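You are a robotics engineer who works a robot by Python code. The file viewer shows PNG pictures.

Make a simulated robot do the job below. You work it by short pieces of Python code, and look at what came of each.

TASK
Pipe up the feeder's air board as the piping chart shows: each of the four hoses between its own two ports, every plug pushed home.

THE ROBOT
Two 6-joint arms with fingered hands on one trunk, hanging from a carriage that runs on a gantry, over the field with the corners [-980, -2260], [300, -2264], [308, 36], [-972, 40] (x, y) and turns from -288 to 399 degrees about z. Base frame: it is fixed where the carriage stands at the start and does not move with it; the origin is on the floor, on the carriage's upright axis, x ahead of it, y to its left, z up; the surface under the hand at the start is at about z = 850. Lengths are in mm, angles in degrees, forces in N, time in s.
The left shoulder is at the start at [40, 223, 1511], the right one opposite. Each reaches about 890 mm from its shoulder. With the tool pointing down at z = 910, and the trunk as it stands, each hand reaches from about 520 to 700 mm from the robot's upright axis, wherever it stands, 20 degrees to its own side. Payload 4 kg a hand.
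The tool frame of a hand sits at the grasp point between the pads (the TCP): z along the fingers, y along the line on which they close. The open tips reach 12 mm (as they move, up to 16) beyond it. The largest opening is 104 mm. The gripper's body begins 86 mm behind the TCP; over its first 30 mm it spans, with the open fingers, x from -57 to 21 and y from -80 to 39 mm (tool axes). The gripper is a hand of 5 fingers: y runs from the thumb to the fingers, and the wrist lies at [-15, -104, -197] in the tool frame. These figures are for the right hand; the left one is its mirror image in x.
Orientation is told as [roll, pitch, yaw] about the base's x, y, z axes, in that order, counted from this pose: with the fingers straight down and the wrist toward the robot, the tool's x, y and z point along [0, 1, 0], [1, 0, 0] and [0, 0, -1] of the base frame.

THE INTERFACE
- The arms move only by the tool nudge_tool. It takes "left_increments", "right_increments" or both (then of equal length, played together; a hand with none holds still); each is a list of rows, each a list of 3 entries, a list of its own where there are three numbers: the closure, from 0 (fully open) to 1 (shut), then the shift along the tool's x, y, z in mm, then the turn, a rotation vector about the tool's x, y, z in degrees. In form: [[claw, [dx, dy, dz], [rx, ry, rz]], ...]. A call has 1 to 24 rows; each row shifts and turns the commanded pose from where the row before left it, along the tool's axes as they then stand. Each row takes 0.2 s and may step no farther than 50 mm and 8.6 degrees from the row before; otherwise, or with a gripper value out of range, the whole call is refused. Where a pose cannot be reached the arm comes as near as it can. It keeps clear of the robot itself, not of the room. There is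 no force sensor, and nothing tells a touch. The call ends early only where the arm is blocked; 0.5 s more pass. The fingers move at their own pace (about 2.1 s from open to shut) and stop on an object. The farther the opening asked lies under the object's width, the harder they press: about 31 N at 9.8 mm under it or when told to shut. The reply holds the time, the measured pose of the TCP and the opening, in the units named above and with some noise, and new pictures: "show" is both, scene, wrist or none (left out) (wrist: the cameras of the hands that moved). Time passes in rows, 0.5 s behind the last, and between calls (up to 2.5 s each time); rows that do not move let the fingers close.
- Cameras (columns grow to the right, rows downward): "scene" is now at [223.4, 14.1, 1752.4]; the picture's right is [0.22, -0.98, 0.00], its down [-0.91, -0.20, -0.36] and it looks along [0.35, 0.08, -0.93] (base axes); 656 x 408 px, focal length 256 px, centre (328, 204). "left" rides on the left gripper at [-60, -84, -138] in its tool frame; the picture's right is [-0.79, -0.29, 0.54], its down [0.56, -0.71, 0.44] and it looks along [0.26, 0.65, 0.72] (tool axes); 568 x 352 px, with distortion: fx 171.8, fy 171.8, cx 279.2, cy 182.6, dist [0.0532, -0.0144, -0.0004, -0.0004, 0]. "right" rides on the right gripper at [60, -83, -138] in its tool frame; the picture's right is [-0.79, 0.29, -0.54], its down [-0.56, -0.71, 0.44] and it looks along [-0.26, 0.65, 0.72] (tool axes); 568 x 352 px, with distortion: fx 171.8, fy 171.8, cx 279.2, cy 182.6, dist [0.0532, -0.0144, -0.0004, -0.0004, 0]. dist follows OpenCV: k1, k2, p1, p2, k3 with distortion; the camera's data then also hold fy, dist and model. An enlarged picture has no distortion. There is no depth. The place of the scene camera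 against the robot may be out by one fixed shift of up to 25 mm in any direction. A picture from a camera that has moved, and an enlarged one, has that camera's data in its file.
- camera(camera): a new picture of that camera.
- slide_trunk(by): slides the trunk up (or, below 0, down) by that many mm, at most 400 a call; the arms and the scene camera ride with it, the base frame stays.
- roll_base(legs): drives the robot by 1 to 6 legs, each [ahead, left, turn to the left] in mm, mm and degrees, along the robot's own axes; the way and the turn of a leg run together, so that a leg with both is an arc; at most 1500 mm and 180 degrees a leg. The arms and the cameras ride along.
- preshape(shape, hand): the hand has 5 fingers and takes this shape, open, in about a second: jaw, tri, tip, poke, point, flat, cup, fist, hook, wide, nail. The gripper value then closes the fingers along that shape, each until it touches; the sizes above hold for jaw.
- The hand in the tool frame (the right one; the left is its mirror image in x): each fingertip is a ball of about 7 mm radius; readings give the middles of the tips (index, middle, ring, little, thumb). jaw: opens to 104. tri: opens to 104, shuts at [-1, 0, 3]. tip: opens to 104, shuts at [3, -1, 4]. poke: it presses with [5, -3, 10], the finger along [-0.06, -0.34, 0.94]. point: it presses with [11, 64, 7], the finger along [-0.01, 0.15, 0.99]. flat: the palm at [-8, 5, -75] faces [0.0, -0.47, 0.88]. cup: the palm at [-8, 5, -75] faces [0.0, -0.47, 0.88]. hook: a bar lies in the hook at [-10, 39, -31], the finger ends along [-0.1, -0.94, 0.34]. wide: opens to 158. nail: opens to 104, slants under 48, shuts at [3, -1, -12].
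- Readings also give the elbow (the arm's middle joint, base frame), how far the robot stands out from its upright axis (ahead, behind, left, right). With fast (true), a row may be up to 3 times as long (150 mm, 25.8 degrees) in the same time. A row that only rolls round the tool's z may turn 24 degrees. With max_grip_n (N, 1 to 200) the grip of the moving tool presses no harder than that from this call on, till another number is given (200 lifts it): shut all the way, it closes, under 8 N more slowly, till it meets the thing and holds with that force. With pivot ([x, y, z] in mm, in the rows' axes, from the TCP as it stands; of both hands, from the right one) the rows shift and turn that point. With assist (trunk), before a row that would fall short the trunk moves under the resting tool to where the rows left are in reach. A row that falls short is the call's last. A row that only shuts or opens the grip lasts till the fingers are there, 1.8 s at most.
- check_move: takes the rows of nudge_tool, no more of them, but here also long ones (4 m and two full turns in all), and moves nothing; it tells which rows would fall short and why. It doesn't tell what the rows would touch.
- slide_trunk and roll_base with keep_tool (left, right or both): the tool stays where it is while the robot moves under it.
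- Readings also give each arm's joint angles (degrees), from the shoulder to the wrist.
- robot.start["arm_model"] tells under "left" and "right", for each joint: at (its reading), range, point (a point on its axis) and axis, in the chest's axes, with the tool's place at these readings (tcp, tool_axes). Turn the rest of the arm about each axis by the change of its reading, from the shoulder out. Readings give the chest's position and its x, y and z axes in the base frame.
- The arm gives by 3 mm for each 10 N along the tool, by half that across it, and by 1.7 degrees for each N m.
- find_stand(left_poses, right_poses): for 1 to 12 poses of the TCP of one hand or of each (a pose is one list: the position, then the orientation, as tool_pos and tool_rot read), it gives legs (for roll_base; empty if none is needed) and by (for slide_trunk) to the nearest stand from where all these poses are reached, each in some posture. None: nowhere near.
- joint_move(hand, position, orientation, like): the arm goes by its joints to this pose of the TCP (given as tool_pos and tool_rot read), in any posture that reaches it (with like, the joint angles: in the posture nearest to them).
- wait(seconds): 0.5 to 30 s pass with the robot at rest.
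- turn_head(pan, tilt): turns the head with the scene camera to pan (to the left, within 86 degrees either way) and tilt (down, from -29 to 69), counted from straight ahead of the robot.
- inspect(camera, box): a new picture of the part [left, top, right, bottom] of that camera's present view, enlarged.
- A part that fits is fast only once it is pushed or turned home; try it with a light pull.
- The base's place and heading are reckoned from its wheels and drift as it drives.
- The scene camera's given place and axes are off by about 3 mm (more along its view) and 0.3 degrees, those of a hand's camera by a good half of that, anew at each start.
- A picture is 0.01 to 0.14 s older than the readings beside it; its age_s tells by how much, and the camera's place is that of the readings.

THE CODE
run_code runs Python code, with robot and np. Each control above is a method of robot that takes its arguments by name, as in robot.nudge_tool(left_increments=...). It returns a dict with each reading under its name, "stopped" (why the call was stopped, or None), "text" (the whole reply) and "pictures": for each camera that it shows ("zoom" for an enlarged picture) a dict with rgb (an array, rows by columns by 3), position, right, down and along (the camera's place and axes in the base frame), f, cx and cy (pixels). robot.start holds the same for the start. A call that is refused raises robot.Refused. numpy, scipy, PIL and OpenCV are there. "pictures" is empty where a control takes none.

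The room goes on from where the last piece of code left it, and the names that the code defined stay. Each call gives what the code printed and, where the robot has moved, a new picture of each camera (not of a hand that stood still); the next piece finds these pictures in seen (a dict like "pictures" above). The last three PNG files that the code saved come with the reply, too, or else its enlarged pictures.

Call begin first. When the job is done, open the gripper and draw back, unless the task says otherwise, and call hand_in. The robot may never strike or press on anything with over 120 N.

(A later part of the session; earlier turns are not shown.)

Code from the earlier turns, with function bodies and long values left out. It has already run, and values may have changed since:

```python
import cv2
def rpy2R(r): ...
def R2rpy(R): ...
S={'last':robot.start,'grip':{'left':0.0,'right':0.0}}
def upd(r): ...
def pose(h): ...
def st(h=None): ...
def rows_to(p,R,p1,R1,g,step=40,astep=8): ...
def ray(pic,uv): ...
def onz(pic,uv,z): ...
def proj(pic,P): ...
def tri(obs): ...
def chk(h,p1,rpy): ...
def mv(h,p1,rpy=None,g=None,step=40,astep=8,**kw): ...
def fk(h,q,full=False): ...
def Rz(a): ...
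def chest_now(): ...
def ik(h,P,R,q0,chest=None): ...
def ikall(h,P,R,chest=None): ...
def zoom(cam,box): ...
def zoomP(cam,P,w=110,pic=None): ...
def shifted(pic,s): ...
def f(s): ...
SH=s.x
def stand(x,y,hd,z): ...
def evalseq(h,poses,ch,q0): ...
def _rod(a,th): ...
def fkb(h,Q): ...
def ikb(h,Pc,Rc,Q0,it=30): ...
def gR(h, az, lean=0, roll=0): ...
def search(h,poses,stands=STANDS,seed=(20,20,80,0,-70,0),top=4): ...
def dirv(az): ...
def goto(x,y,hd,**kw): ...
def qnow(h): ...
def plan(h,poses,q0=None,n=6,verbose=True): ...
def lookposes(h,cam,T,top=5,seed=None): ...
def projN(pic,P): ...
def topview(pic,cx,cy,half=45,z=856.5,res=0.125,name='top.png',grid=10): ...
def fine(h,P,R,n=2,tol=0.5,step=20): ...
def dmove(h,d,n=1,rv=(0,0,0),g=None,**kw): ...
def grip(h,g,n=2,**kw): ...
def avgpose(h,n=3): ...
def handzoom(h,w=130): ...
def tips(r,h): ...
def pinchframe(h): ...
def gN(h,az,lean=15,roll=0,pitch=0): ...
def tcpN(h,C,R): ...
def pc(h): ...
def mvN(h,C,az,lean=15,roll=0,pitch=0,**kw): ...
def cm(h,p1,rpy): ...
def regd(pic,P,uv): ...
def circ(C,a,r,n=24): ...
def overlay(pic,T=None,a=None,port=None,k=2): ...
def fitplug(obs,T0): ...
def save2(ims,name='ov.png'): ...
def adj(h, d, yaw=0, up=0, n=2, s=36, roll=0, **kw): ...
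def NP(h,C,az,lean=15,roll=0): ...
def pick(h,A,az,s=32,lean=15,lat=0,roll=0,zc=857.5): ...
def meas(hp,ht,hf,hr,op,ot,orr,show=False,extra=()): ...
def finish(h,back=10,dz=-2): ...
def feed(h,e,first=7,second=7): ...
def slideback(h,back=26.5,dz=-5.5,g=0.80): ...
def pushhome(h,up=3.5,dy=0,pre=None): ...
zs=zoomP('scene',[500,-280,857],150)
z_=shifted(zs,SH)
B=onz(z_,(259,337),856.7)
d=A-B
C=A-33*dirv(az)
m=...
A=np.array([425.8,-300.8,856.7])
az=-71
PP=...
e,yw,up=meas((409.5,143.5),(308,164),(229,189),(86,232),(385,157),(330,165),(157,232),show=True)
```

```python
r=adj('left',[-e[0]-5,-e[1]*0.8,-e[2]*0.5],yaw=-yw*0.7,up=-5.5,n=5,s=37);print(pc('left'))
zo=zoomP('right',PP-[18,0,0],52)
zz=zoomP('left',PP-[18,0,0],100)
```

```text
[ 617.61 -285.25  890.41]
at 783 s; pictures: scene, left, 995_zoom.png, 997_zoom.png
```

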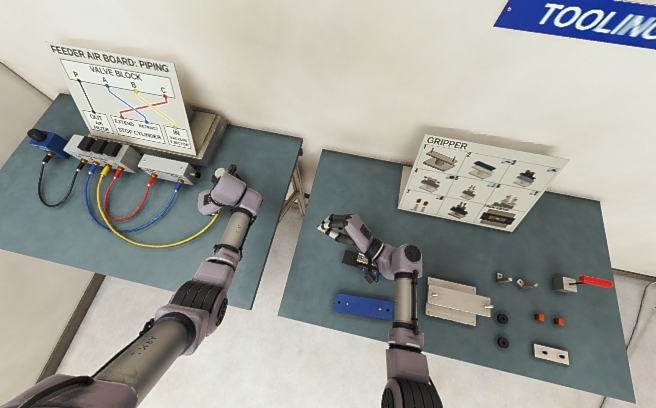

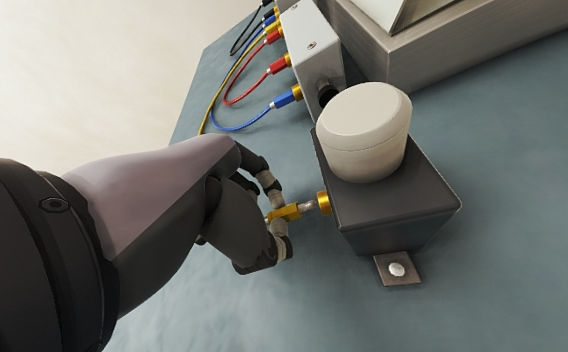

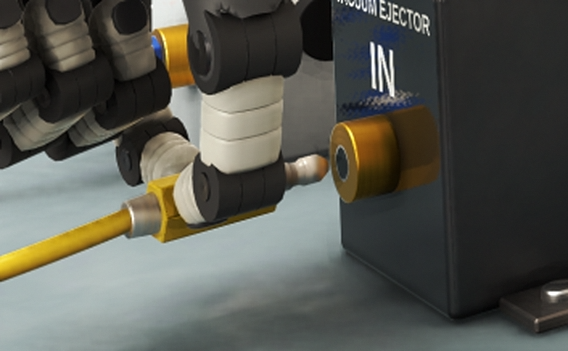

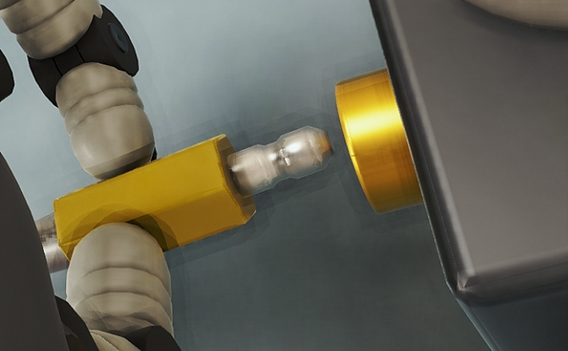

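```python
e,yw,up=meas((356,148),(326,145),(233,174),(66,226),(342,163),(325,165),(126,221))
if np.hypot(e[1],e[2])<2.5:
    r=grip('left',1.0,n=2,max_grip_n=18)
    zz,zo=feed('left',e*[1,0.8,0.8],7,7)
```

```text
tip [ 658.33 -283.31  884.99] yaw 1.5 up 1.8 res [ 0.9 -0.5 -0.6  0.2  0.5  0.4  0.3 -0.1 -1.1 -0.2]
rel [-3.87  1.89 -0.01]
open 6.4 [[-7.2, 8.7, -11.8], [9.7, -3.4, -58.5]] [-0.1, -14.1, -11.9]
z 878.2 open 6.3 idx [-7.2, 8.7, -11.8] mid [9.7, -3.4, -58.5] th [-0.1, -14.1, -11.9] [ 626.95 -286.98  891.  ]
z 877.1 open 6.1 idx [-7.2, 8.7, -11.8] mid [9.7, -3.4, -58.5] th [1.3, -13.1, -13.4] [ 633.48 -285.99  889.89]
at 789 s; pictures: scene, left, 1003_zoom.png, 1006_zoom.png, 1008_zoom.png
```

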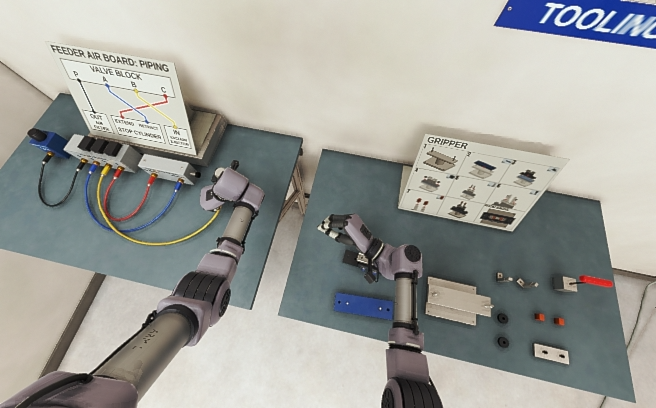

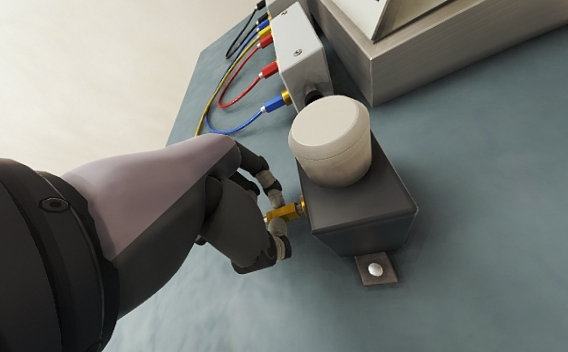

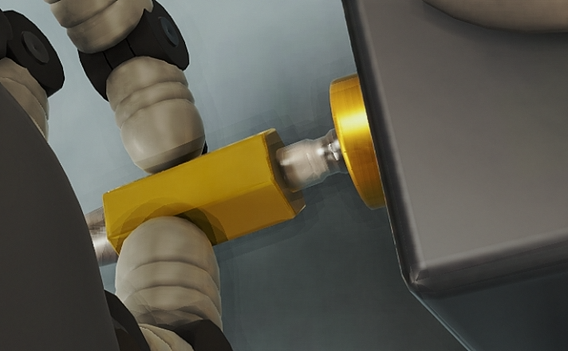

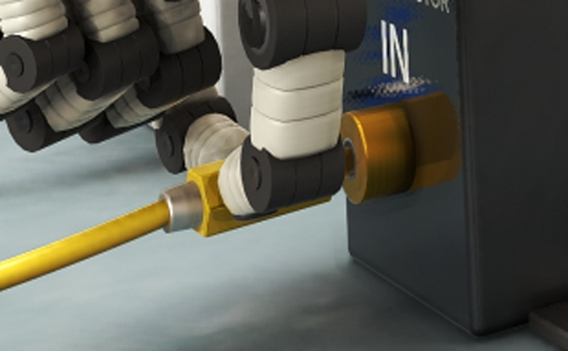

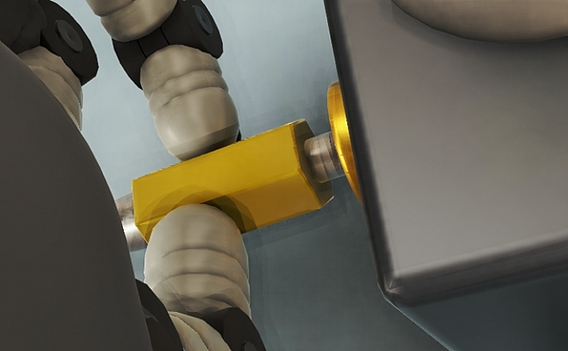

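```python
zz,zo=slideback('left',back=22.5,dz=-7)
```

```text
open 21.5 [[-6.9, 17.0, -12.6], [9.8, -4.1, -47.4]] [0.0, -19.3, -13.5]
z 871.4 open 21.4 idx [-6.9, 17.0, -12.6] mid [9.6, -4.3, -47.3] th [0.4, -17.8, -12.8] [ 614.06 -287.42  884.19]
at 795 s; pictures: scene, left, 1013_zoom.png, 1015_zoom.png
```

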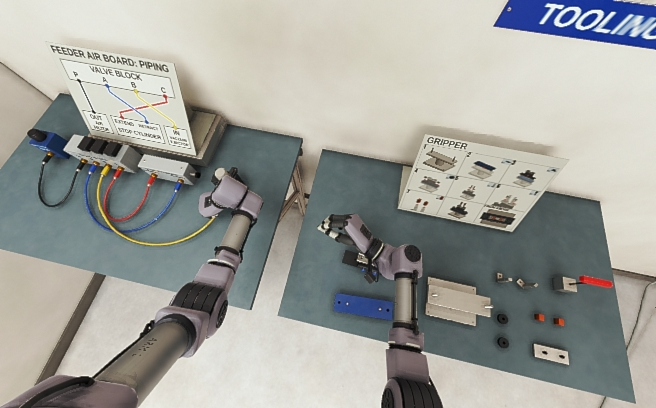

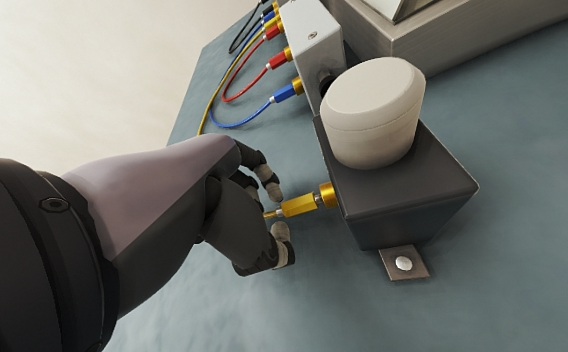

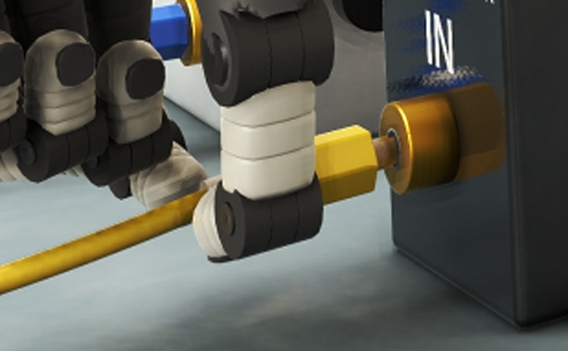

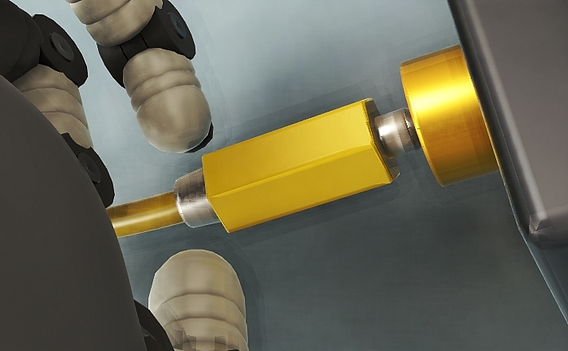

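```python
zz,zo=pushhome('left',up=3.0,pre=[-1.2,0,-0.3])
```

```text
open 0.0 [[-5.9, 5.3, -10.7], [10.3, -4.7, -52.6]] [-0.9, -11.3, -12.6]
z 871.1 open 0.0 idx [-5.9, 5.3, -10.7] mid [10.3, -4.7, -52.6] th [-0.9, -11.3, -12.6] [ 613.46 -286.02  883.89]
open 0.0 [[-5.9, 5.3, -10.7], [9.5, -1.7, -58.7]] [-0.3, -10.2, -13.1]
z 873.7 open 0.0 idx [-5.9, 5.3, -10.7] mid [9.5, -1.7, -58.7] th [-0.3, -10.2, -13.1] [ 613.46 -288.12  886.49]
z 871.9 open 0.0 idx [-6.1, 5.5, -11.2] mid [9.5, -1.7, -58.7] th [-0.3, -10.2, -13.1] [ 615.12 -287.98  884.68]
z 874.1 open 0.1 idx [-6.1, 5.5, -11.2] mid [9.5, -1.7, -58.7] th [-0.3, -10.2, -13.1] [ 620.92 -287.58  886.88]
at 804 s; pictures: scene, left, 1022_zoom.png, 1026_zoom.png, 1028_zoom.png
```

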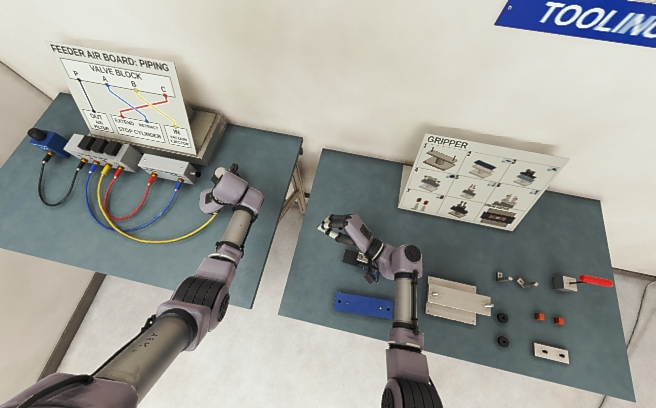

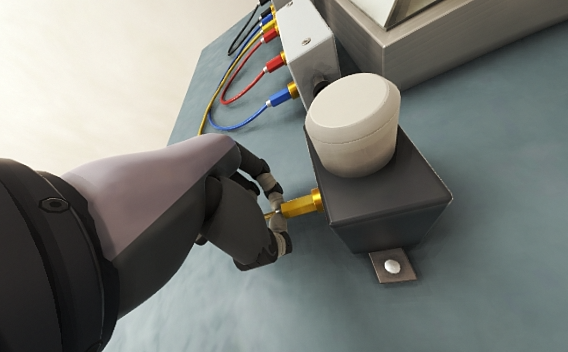

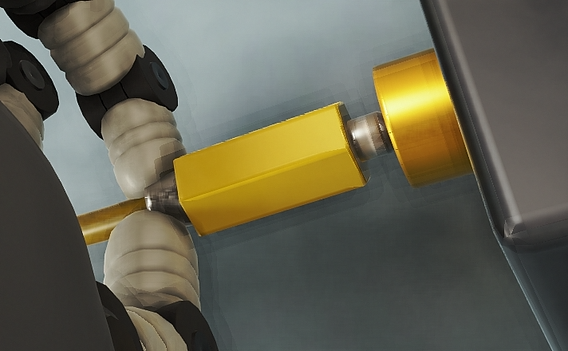

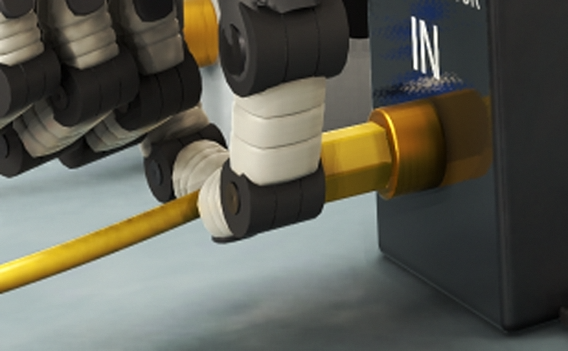

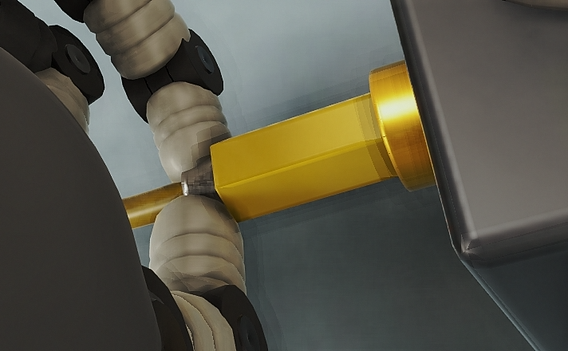

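```python
zz=finish('left',back=9)
r=mvN('left',[580,-250,1010],-30,8)
if cm('left',[600,-330,1090],[0,0,10]): r=mv('left',[600,-330,1090],[0,0,10])
if cm('right',[620,-1080,1110],[0,0,0]): r=mv('right',[620,-1080,1110],[0,0,0])
st()
```

```text
z 872.9 open 0.3 idx [-6.1, 5.5, -11.2] mid [9.5, -1.7, -58.7] th [-0.3, -10.2, -13.1] [ 619.78 -287.8   885.69]
open 0.0 [[-6.1, 4.9, -10.9], [9.5, -1.7, -58.7]] [-0.7, -11.1, -11.9]
z 874.7 open 0.0 idx [-6.1, 4.9, -10.9] mid [9.5, -1.7, -58.7] th [-0.7, -11.1, -11.9] [ 618.2 -287.6  887.5]
open 25.8 [[-8.1, 20.0, -12.5], [10.2, -4.8, -47.7]] [-0.9, -21.5, -12.9]
z 920.0 open 25.7 idx [-8.1, 20.0, -12.5] mid [10.2, -3.8, -46.9] th [-0.9, -21.5, -12.9] [ 605.76 -287.9   932.79]
every row is in reach
every row is in reach
left [598.7, -332.2, 1088.6] [0.3, 0.0, 10.3] open 25.6 J [-6.5, 35.1, 0.0, 120.0, 19.8, -75.1, 27.4] elb [190.0, -321.9, 1197.0]
right [617.9, -1077.0, 1110.4] [0.0, 0.2, 0.2] open 0.0 J [2.8, 19.3, 0.0, 122.6, 16.1, -87.0, 10.0] elb [236.0, -1077.6, 1157.7]
base [146.6, -744.0, -0.1] chest [148.2, -740.2, 1479.2] t 819.2
at 819 s; pictures: scene, right, left, 1034_zoom.png, 1038_zoom.png
```

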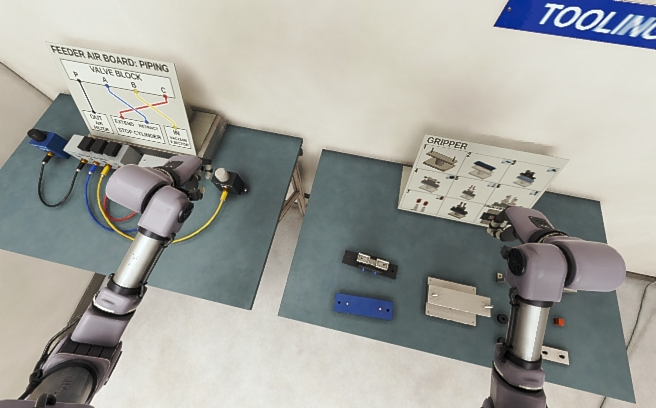

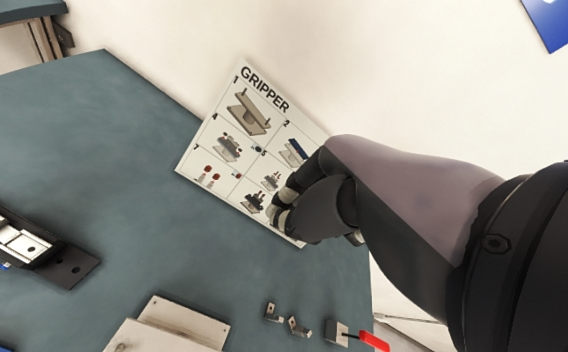

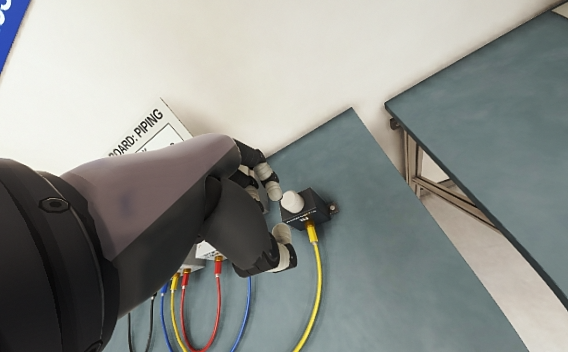

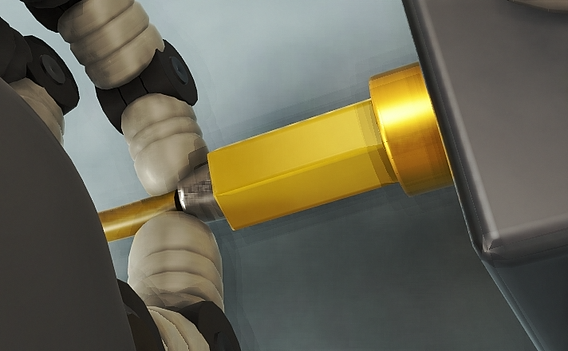

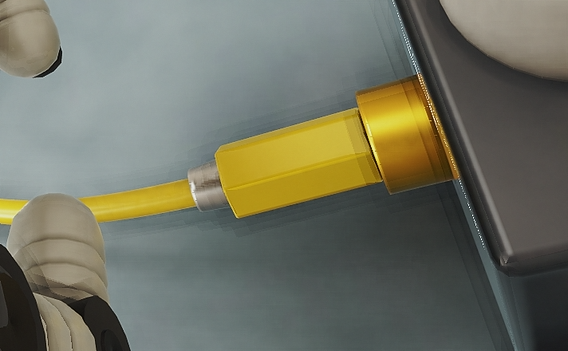

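```python
r=upd(robot.preshape(shape='jaw',hand='left'));r=upd(robot.preshape(shape='jaw',hand='right'))
S['grip']={'left':0.0,'right':0.0}
r=upd(robot.slide_trunk(by=40))
r=goto(60,20,0)
r=upd(robot.wait(seconds=3))
za=zoomP('scene',[650,290,885],125)
zb=zoomP('scene',[650,-130,885],150)
zc=zoomP('scene',[640,70,900],290)
```

```text
left [515.3, 429.3, 1128.1] [0.0, 0.0, 10.1] open 102.5 J [-6.5, 35.2, 0.0, 120.1, 19.9, -75.2, 27.5] elb [105.7, 442.2, 1239.8]
right [532.6, -317.9, 1151.3] [-0.2, 0.2, 0.1] open 96.6 J [2.9, 19.4, 0.0, 122.5, 16.1, -87.2, 9.9] elb [149.4, -317.1, 1193.5]
base [68.4, 20.3, -0.2] chest [66.0, 19.3, 1517.9] t 828.6
at 832 s; pictures: scene, right, left, 1051_zoom.png, 1053_zoom.png, 1055_zoom.png
```

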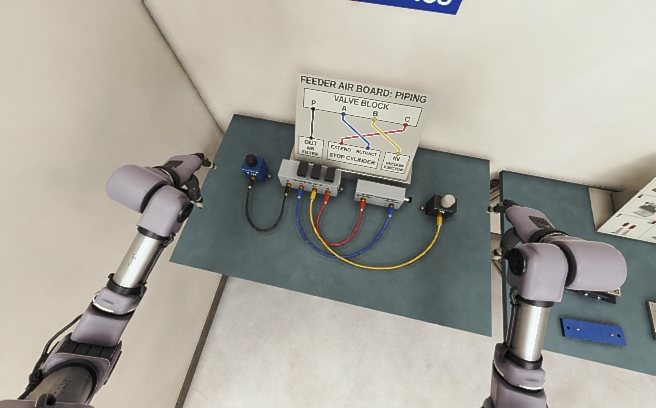

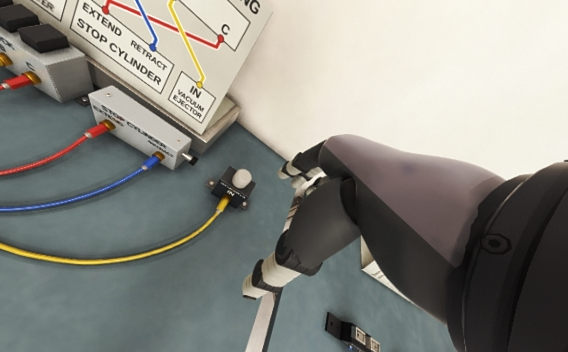

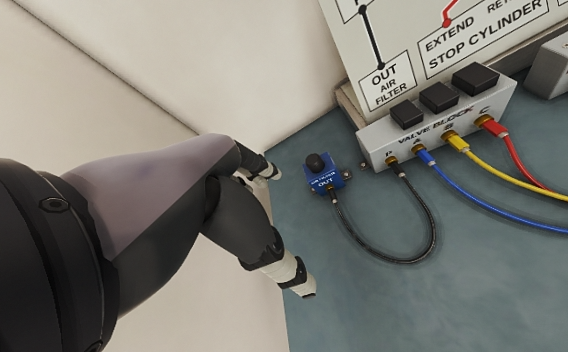

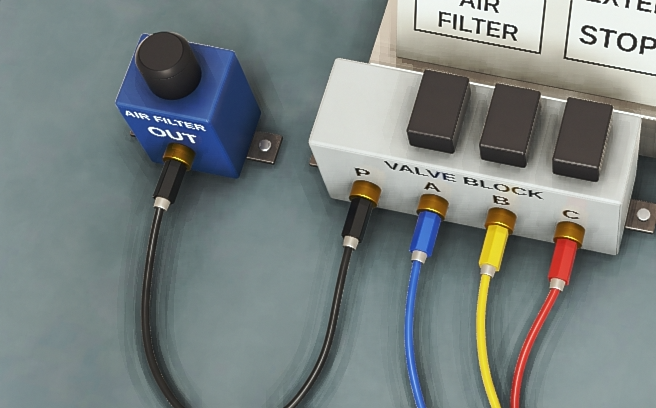

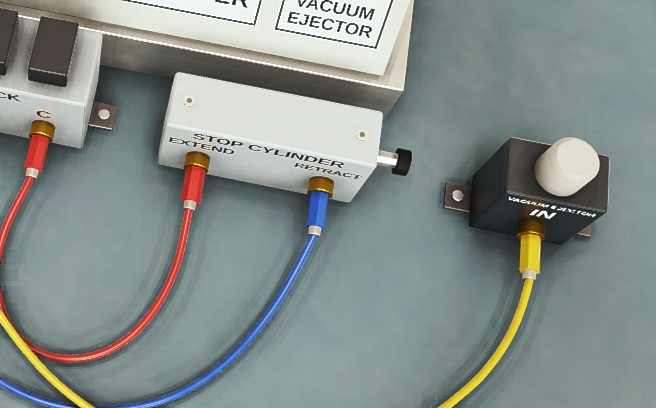

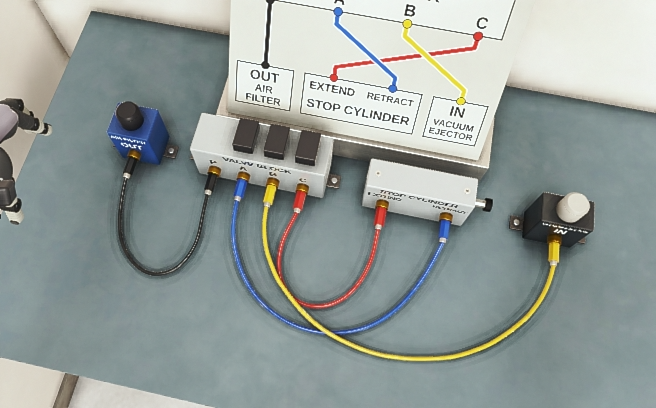

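```python
def strip(pic,y0,y1,x0=605,x1=690,res=0.35):
    ii,jj=np.mgrid[0:int((x1-x0)/res),0:int((y1-y0)/res)]
    X=x1-ii*res;Y=y1-jj*res
    uv=projN(pic,np.stack([X,Y,np.full_like(X,885.,dtype=float)],-1)).astype(np.float32)
    im=cv2.remap(np.ascontiguousarray(pic['rgb']),uv[...,0],uv[...,1],cv2.INTER_CUBIC)
    for x in (626,663):
        i=int((x1-x)/res);cv2.line(im,(0,i),(im.shape[1],i),(0,255,0),1)
    return im
save2([strip(shifted(za,SH),95,445),strip(shifted(zb,SH),-320,30)],'final.png')
```

```text
at 832 s; pictures: final.png
```

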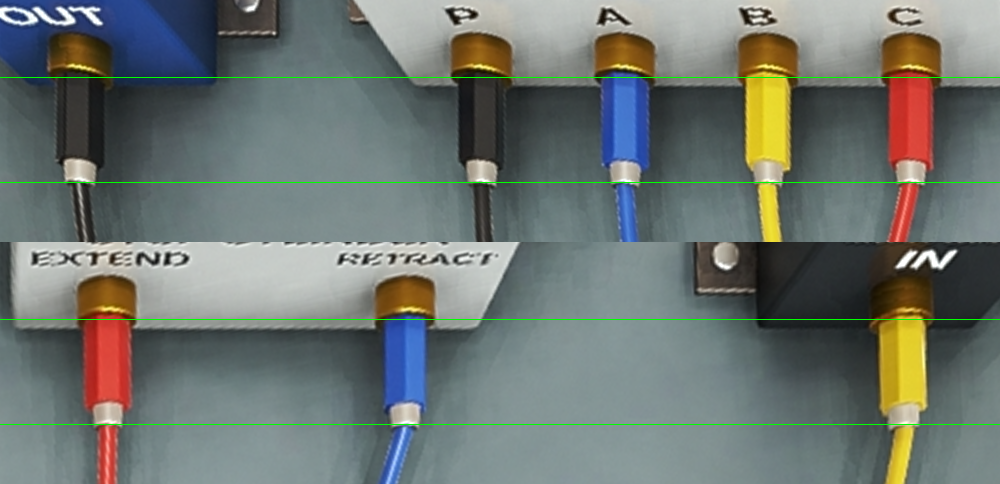

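Request:
hand_in()

```text
Handed in.
```

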